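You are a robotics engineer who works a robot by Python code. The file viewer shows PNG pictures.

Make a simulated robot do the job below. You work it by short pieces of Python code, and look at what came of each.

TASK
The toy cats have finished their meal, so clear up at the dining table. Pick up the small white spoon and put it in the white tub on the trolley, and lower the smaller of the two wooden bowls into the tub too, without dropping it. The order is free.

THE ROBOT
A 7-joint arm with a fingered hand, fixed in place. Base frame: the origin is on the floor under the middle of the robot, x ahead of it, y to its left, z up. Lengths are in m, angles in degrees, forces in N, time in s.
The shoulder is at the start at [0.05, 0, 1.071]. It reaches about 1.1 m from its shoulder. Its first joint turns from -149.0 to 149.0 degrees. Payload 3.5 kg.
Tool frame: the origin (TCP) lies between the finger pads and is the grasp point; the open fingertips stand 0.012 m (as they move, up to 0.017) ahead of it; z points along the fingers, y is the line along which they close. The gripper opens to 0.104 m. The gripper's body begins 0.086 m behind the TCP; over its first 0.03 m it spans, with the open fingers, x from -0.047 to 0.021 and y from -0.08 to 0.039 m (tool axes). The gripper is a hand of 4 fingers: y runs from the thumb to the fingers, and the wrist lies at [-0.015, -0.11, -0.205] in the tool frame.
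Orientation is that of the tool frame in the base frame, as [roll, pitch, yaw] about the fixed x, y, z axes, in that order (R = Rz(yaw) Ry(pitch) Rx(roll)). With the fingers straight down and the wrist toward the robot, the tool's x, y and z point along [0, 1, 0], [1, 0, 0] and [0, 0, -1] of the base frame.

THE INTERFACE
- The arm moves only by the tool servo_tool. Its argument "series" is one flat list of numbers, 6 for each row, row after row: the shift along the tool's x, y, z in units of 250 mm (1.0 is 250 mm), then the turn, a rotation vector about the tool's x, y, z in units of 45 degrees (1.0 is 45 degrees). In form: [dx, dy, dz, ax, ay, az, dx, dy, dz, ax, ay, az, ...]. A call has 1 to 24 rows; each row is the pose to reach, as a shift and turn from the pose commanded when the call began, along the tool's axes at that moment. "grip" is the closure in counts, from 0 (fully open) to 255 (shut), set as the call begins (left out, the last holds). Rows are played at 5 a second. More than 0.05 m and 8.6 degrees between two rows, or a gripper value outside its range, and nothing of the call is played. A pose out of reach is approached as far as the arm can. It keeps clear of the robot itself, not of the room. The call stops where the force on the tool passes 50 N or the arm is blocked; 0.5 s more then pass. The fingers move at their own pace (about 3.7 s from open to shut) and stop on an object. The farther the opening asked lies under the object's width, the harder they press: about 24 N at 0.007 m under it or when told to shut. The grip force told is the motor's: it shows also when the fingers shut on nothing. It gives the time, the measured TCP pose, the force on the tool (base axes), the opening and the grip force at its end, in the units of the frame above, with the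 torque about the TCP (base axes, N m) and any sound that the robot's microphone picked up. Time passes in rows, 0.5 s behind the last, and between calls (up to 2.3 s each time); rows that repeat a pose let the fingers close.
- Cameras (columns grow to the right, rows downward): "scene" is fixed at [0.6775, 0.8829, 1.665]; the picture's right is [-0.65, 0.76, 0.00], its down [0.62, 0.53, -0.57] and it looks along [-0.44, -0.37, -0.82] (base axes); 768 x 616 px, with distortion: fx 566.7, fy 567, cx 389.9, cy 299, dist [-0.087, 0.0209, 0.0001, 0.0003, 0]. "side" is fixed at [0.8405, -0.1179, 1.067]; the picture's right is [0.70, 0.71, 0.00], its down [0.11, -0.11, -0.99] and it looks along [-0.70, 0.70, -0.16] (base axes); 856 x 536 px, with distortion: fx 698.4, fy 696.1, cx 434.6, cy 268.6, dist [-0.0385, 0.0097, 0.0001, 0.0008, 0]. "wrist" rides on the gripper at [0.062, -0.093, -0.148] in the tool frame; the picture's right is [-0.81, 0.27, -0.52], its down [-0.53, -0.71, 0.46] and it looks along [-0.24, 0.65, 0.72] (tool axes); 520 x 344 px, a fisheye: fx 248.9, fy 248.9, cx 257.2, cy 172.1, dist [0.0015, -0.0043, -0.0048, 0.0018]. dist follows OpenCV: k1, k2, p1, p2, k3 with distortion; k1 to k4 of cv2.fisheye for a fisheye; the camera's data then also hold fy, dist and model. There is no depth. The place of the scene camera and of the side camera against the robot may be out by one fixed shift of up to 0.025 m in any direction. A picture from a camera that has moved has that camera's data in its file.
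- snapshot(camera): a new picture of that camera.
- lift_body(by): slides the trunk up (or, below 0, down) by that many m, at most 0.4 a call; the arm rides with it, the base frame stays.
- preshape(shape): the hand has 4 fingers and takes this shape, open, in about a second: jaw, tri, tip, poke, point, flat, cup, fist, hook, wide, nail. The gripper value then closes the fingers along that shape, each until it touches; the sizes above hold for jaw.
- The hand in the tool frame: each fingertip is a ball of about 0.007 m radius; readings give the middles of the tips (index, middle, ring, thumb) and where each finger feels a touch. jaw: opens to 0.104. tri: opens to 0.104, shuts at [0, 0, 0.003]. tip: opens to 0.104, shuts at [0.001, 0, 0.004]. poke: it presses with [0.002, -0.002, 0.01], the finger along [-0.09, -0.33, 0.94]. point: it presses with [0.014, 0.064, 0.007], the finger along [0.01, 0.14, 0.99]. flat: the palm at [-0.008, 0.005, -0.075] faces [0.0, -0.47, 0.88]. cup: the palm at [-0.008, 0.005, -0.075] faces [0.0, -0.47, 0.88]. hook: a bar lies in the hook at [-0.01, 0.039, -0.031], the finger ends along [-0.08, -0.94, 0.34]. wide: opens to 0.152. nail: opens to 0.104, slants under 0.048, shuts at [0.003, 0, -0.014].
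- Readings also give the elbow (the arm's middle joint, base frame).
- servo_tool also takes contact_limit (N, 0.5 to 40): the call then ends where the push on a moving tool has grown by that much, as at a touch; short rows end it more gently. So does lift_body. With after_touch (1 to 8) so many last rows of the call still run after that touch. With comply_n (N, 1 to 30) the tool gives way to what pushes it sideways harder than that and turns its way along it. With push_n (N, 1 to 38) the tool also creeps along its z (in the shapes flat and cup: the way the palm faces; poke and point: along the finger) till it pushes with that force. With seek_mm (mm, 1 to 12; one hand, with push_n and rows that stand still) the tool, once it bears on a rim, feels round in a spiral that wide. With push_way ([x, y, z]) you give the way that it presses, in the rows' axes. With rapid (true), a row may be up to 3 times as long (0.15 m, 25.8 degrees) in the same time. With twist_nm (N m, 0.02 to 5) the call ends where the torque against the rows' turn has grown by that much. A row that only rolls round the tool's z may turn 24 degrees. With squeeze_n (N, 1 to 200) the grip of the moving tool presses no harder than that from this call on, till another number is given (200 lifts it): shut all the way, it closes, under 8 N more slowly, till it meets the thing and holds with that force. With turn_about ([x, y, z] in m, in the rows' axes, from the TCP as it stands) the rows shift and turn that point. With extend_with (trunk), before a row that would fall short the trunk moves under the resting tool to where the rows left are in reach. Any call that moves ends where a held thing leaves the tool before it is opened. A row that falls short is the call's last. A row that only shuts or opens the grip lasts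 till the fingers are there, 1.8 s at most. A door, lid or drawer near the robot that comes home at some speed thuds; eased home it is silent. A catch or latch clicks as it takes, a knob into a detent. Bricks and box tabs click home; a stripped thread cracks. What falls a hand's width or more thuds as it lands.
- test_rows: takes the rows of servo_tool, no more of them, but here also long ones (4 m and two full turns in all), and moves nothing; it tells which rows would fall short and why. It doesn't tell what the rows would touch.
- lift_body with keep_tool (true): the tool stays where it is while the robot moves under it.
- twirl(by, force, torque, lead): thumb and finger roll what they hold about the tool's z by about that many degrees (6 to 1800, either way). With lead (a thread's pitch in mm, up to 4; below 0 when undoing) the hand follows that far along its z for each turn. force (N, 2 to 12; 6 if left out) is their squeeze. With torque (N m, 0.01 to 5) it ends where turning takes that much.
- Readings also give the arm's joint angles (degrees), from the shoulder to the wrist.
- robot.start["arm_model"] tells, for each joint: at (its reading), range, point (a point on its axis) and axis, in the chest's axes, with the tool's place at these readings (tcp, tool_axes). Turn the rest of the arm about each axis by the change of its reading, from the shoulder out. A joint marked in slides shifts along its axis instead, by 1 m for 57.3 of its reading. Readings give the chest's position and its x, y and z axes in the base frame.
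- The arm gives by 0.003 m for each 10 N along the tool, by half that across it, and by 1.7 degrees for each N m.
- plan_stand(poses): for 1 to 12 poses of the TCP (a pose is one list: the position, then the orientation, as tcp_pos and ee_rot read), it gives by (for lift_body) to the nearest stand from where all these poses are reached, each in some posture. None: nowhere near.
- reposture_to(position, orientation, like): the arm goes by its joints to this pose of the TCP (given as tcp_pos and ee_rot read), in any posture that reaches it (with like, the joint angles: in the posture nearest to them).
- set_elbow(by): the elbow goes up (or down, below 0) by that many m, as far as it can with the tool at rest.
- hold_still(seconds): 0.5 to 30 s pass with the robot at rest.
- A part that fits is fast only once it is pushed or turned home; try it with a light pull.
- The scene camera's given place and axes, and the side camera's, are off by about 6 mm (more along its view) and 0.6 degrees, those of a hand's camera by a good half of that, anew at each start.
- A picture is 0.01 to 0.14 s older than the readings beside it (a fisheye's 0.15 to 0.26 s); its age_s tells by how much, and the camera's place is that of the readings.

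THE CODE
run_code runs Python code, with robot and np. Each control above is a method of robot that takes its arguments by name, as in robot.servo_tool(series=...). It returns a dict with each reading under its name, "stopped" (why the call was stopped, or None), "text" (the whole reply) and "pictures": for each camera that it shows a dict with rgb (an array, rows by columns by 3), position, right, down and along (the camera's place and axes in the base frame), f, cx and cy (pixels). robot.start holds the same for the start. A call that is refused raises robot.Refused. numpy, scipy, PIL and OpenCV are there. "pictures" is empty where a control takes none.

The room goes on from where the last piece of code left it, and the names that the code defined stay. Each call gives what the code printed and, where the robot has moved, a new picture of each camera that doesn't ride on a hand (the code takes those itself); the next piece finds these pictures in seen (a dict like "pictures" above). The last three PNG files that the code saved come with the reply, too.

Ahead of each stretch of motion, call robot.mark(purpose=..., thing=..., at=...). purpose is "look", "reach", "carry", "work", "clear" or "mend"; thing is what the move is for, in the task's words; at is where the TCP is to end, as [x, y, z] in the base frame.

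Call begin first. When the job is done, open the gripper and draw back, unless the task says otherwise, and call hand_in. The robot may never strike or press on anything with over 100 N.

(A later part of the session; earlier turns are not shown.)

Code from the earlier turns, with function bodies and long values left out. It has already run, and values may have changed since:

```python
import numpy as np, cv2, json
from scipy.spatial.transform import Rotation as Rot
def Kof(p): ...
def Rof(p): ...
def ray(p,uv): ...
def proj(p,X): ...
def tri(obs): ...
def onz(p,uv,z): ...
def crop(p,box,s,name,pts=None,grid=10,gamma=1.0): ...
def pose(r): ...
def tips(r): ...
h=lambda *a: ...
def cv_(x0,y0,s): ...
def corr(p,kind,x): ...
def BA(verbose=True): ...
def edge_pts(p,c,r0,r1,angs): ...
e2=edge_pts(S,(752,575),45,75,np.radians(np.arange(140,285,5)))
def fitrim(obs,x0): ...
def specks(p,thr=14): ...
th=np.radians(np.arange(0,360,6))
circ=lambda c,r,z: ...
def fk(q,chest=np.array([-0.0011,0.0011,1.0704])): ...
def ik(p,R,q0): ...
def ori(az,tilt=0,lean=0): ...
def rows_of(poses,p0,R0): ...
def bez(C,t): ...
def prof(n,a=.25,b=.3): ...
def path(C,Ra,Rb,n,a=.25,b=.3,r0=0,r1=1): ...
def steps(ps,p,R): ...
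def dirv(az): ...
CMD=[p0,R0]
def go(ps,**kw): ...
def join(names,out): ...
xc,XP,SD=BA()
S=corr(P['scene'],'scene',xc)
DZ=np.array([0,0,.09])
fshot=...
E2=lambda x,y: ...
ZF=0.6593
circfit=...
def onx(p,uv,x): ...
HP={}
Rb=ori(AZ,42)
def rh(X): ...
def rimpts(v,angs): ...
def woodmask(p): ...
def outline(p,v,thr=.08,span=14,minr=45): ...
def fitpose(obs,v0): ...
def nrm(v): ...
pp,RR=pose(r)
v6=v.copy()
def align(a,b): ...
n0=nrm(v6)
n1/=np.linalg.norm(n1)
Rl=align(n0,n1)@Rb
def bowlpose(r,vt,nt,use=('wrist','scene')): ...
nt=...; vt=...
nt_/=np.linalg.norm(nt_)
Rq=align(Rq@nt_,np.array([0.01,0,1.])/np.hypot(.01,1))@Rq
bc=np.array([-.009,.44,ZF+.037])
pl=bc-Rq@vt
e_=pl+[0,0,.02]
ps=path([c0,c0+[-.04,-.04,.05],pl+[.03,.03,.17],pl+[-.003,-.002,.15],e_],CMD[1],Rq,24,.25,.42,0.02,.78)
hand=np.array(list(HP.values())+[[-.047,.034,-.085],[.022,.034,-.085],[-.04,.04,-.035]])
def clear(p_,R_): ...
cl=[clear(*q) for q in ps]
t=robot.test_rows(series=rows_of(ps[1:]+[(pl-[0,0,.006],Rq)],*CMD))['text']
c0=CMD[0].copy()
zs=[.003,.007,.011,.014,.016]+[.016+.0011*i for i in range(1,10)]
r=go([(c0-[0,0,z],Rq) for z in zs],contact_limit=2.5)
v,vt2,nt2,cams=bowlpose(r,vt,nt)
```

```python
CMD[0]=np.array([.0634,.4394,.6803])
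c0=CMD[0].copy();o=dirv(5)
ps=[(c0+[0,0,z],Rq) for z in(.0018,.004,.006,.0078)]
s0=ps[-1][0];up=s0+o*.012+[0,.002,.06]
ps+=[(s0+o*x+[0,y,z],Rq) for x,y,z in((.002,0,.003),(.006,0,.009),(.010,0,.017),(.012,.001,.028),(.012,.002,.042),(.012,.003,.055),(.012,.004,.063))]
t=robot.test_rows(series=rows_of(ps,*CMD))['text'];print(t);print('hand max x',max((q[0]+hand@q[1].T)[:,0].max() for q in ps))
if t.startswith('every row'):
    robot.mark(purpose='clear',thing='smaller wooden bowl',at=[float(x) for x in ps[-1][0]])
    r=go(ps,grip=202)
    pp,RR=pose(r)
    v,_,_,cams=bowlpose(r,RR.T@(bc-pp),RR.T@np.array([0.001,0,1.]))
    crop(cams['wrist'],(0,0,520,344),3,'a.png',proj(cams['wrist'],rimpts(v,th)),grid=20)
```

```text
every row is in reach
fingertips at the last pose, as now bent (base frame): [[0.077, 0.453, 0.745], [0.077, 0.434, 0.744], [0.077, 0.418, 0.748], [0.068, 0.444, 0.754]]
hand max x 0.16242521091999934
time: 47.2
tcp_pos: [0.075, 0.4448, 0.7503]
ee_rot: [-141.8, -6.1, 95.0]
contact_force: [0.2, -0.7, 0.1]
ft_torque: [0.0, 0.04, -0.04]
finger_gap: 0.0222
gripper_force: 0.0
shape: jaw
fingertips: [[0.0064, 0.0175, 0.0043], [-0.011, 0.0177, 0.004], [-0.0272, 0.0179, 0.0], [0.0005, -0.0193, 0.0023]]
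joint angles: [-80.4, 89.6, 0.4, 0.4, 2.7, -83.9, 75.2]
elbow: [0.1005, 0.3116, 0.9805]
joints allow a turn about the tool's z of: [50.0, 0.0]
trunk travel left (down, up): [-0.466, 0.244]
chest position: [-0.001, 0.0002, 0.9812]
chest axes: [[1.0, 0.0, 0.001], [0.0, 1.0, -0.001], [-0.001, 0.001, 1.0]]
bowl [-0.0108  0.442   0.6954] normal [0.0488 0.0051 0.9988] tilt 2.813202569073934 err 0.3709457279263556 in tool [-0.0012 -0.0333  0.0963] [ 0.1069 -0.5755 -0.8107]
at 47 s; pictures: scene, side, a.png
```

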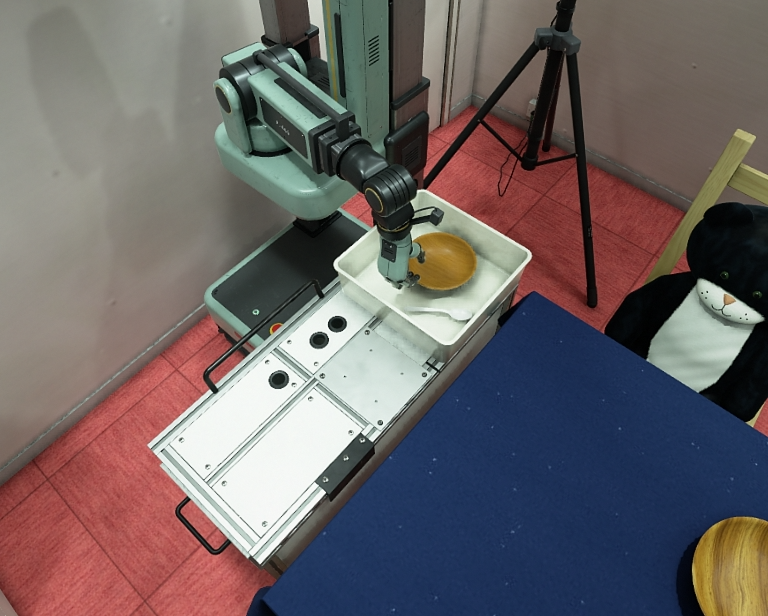

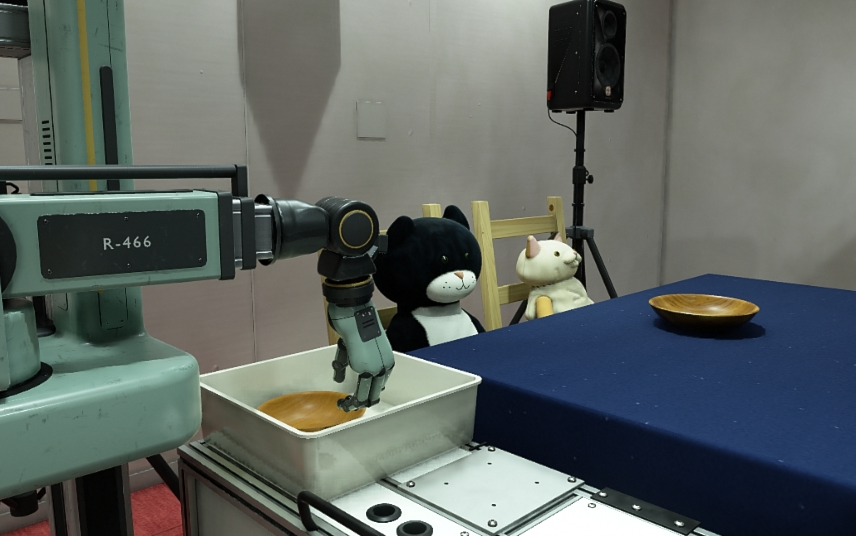

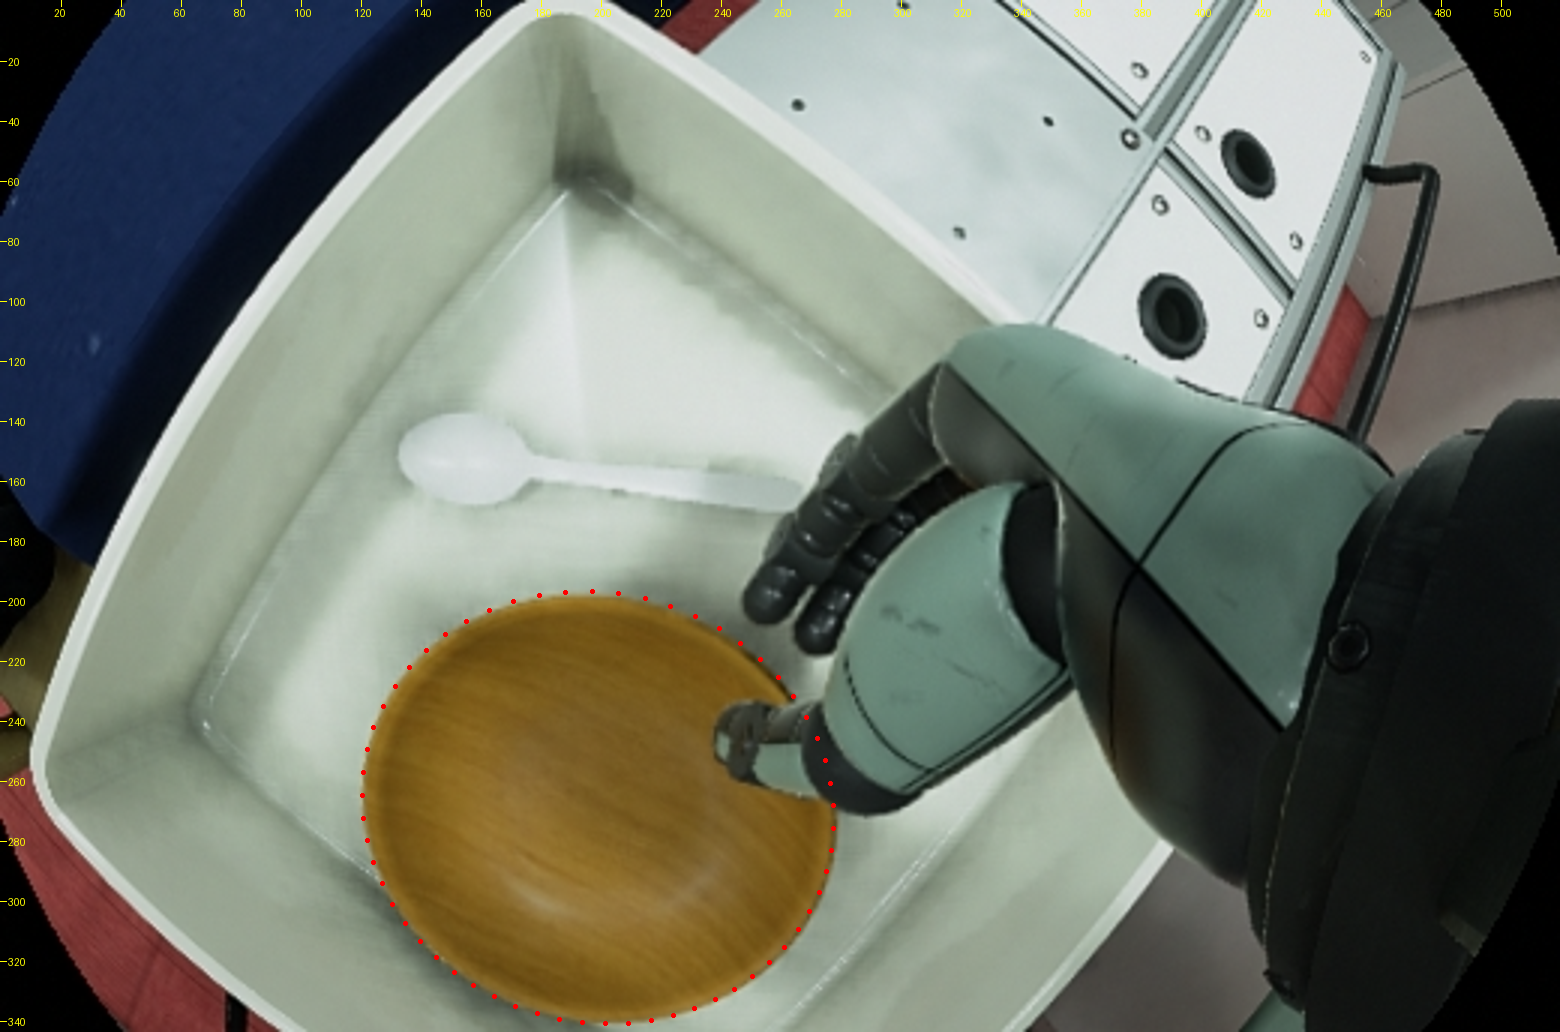

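```python
c0=CMD[0].copy();end=np.array([.15,.445,.92])
ps=path([c0,c0+[0,.005,.11],end],Rq,Rq,14,.25,.45)
t=robot.test_rows(series=rows_of(ps,*CMD))['text'];print(t)
if t.startswith('every row'):
    robot.mark(purpose='clear',thing='white tub',at=[float(x) for x in end])
    r=go(ps,grip=0)
    Sf=fshot('scene',np.array([.03,.45,.7]),105,5,'a.png',gamma=1.4);Df=fshot('side',np.array([.03,.45,.72]),140,4,'b.png',circ([-.0108,.442],.0812,ZF+.037),gamma=1)
    print('large bowl before/after',circfit(S,e2,.774),circfit(Sf,edge_pts(Sf,(752,575),45,75,np.radians(np.arange(140,285,5))),.774))
```

```text
every row is in reach
fingertips at the last pose, as now bent (base frame): [[0.161, 0.454, 0.906], [0.162, 0.437, 0.904], [0.166, 0.421, 0.906], [0.133, 0.443, 0.929]]
time: 50.6
tcp_pos: [0.1479, 0.4453, 0.9201]
ee_rot: [-141.8, -6.1, 95.0]
contact_force: [0.8, 0.0, 0.9]
ft_torque: [-0.01, -0.02, 0.02]
finger_gap: 0.0978
gripper_force: 0.0
shape: jaw
fingertips: [[0.006, 0.0568, 0.0029], [-0.0116, 0.0589, 0.004], [-0.0267, 0.0597, 0.001], [0.0001, -0.0601, 0.0018]]
joint angles: [-70.6, 111.0, 1.8, 1.8, 3.8, -105.8, 66.8]
elbow: [0.164, 0.3216, 1.1126]
joints allow a turn about the tool's z of: [10.0, -50.0]
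trunk travel left (down, up): [-0.466, 0.244]
chest position: [-0.0009, 0.0002, 0.9812]
chest axes: [[1.0, 0.0, 0.0009], [0.0, 1.0, -0.001], [-0.0009, 0.001, 1.0]]
large bowl before/after [0.2225 1.2155 0.1041] [0.2224 1.2155 0.1042]
at 53 s; pictures: scene, side, a.png, b.png
```

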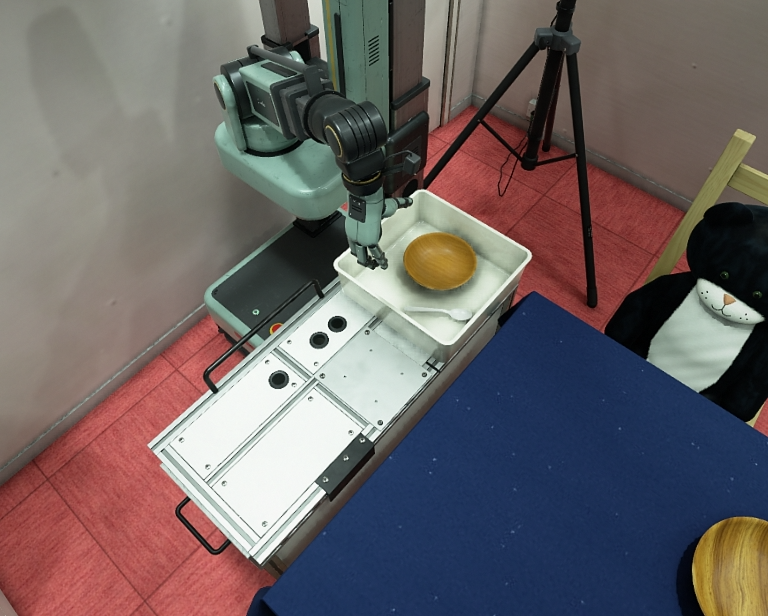

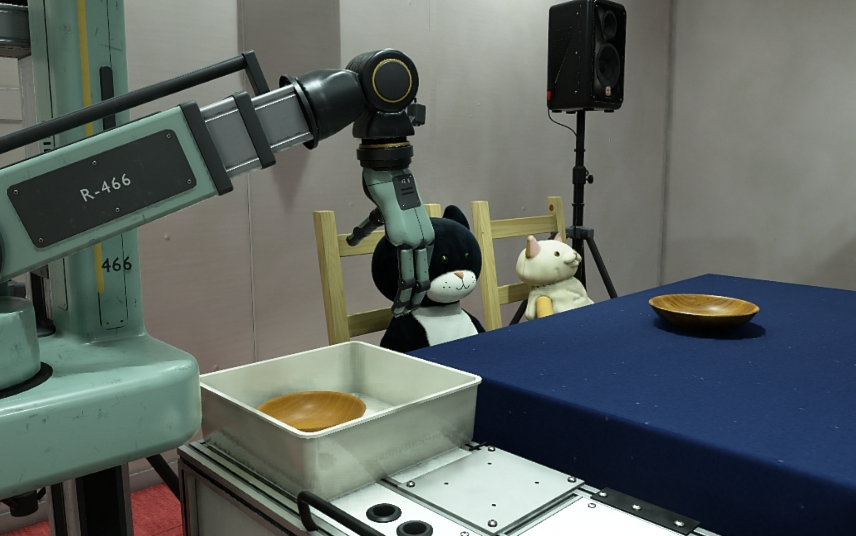

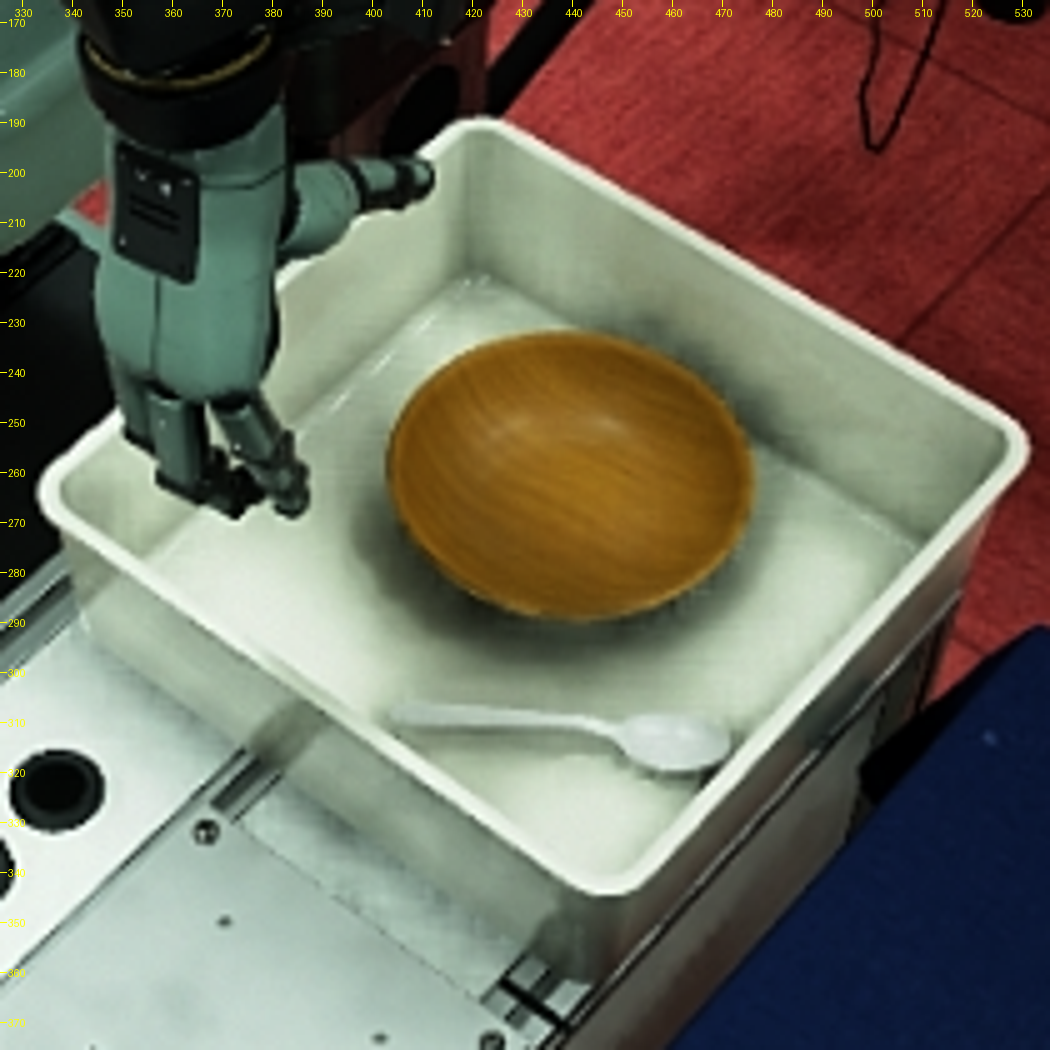

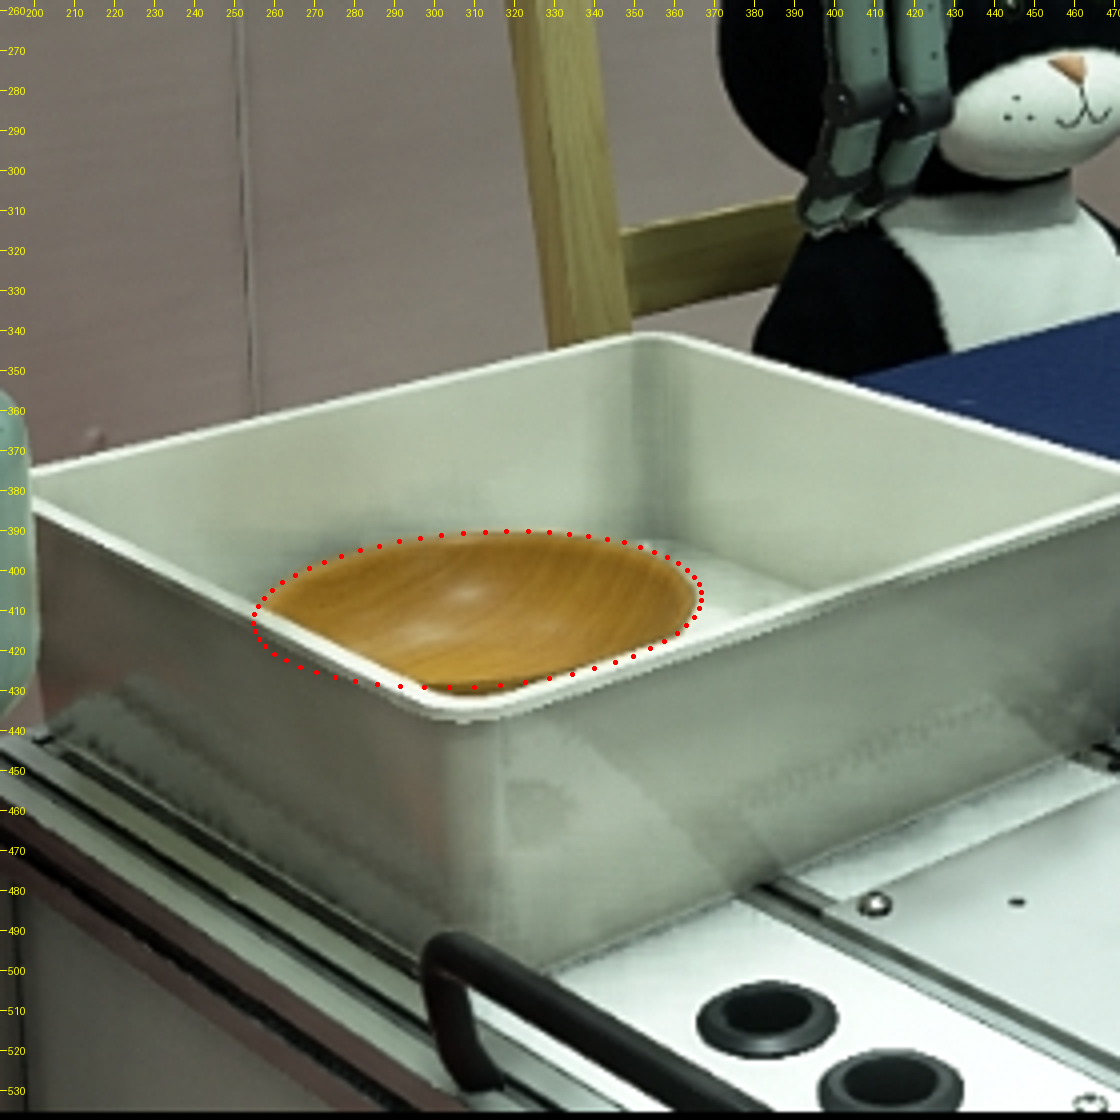

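Request:
hand_in()

```text
Handed in.
```

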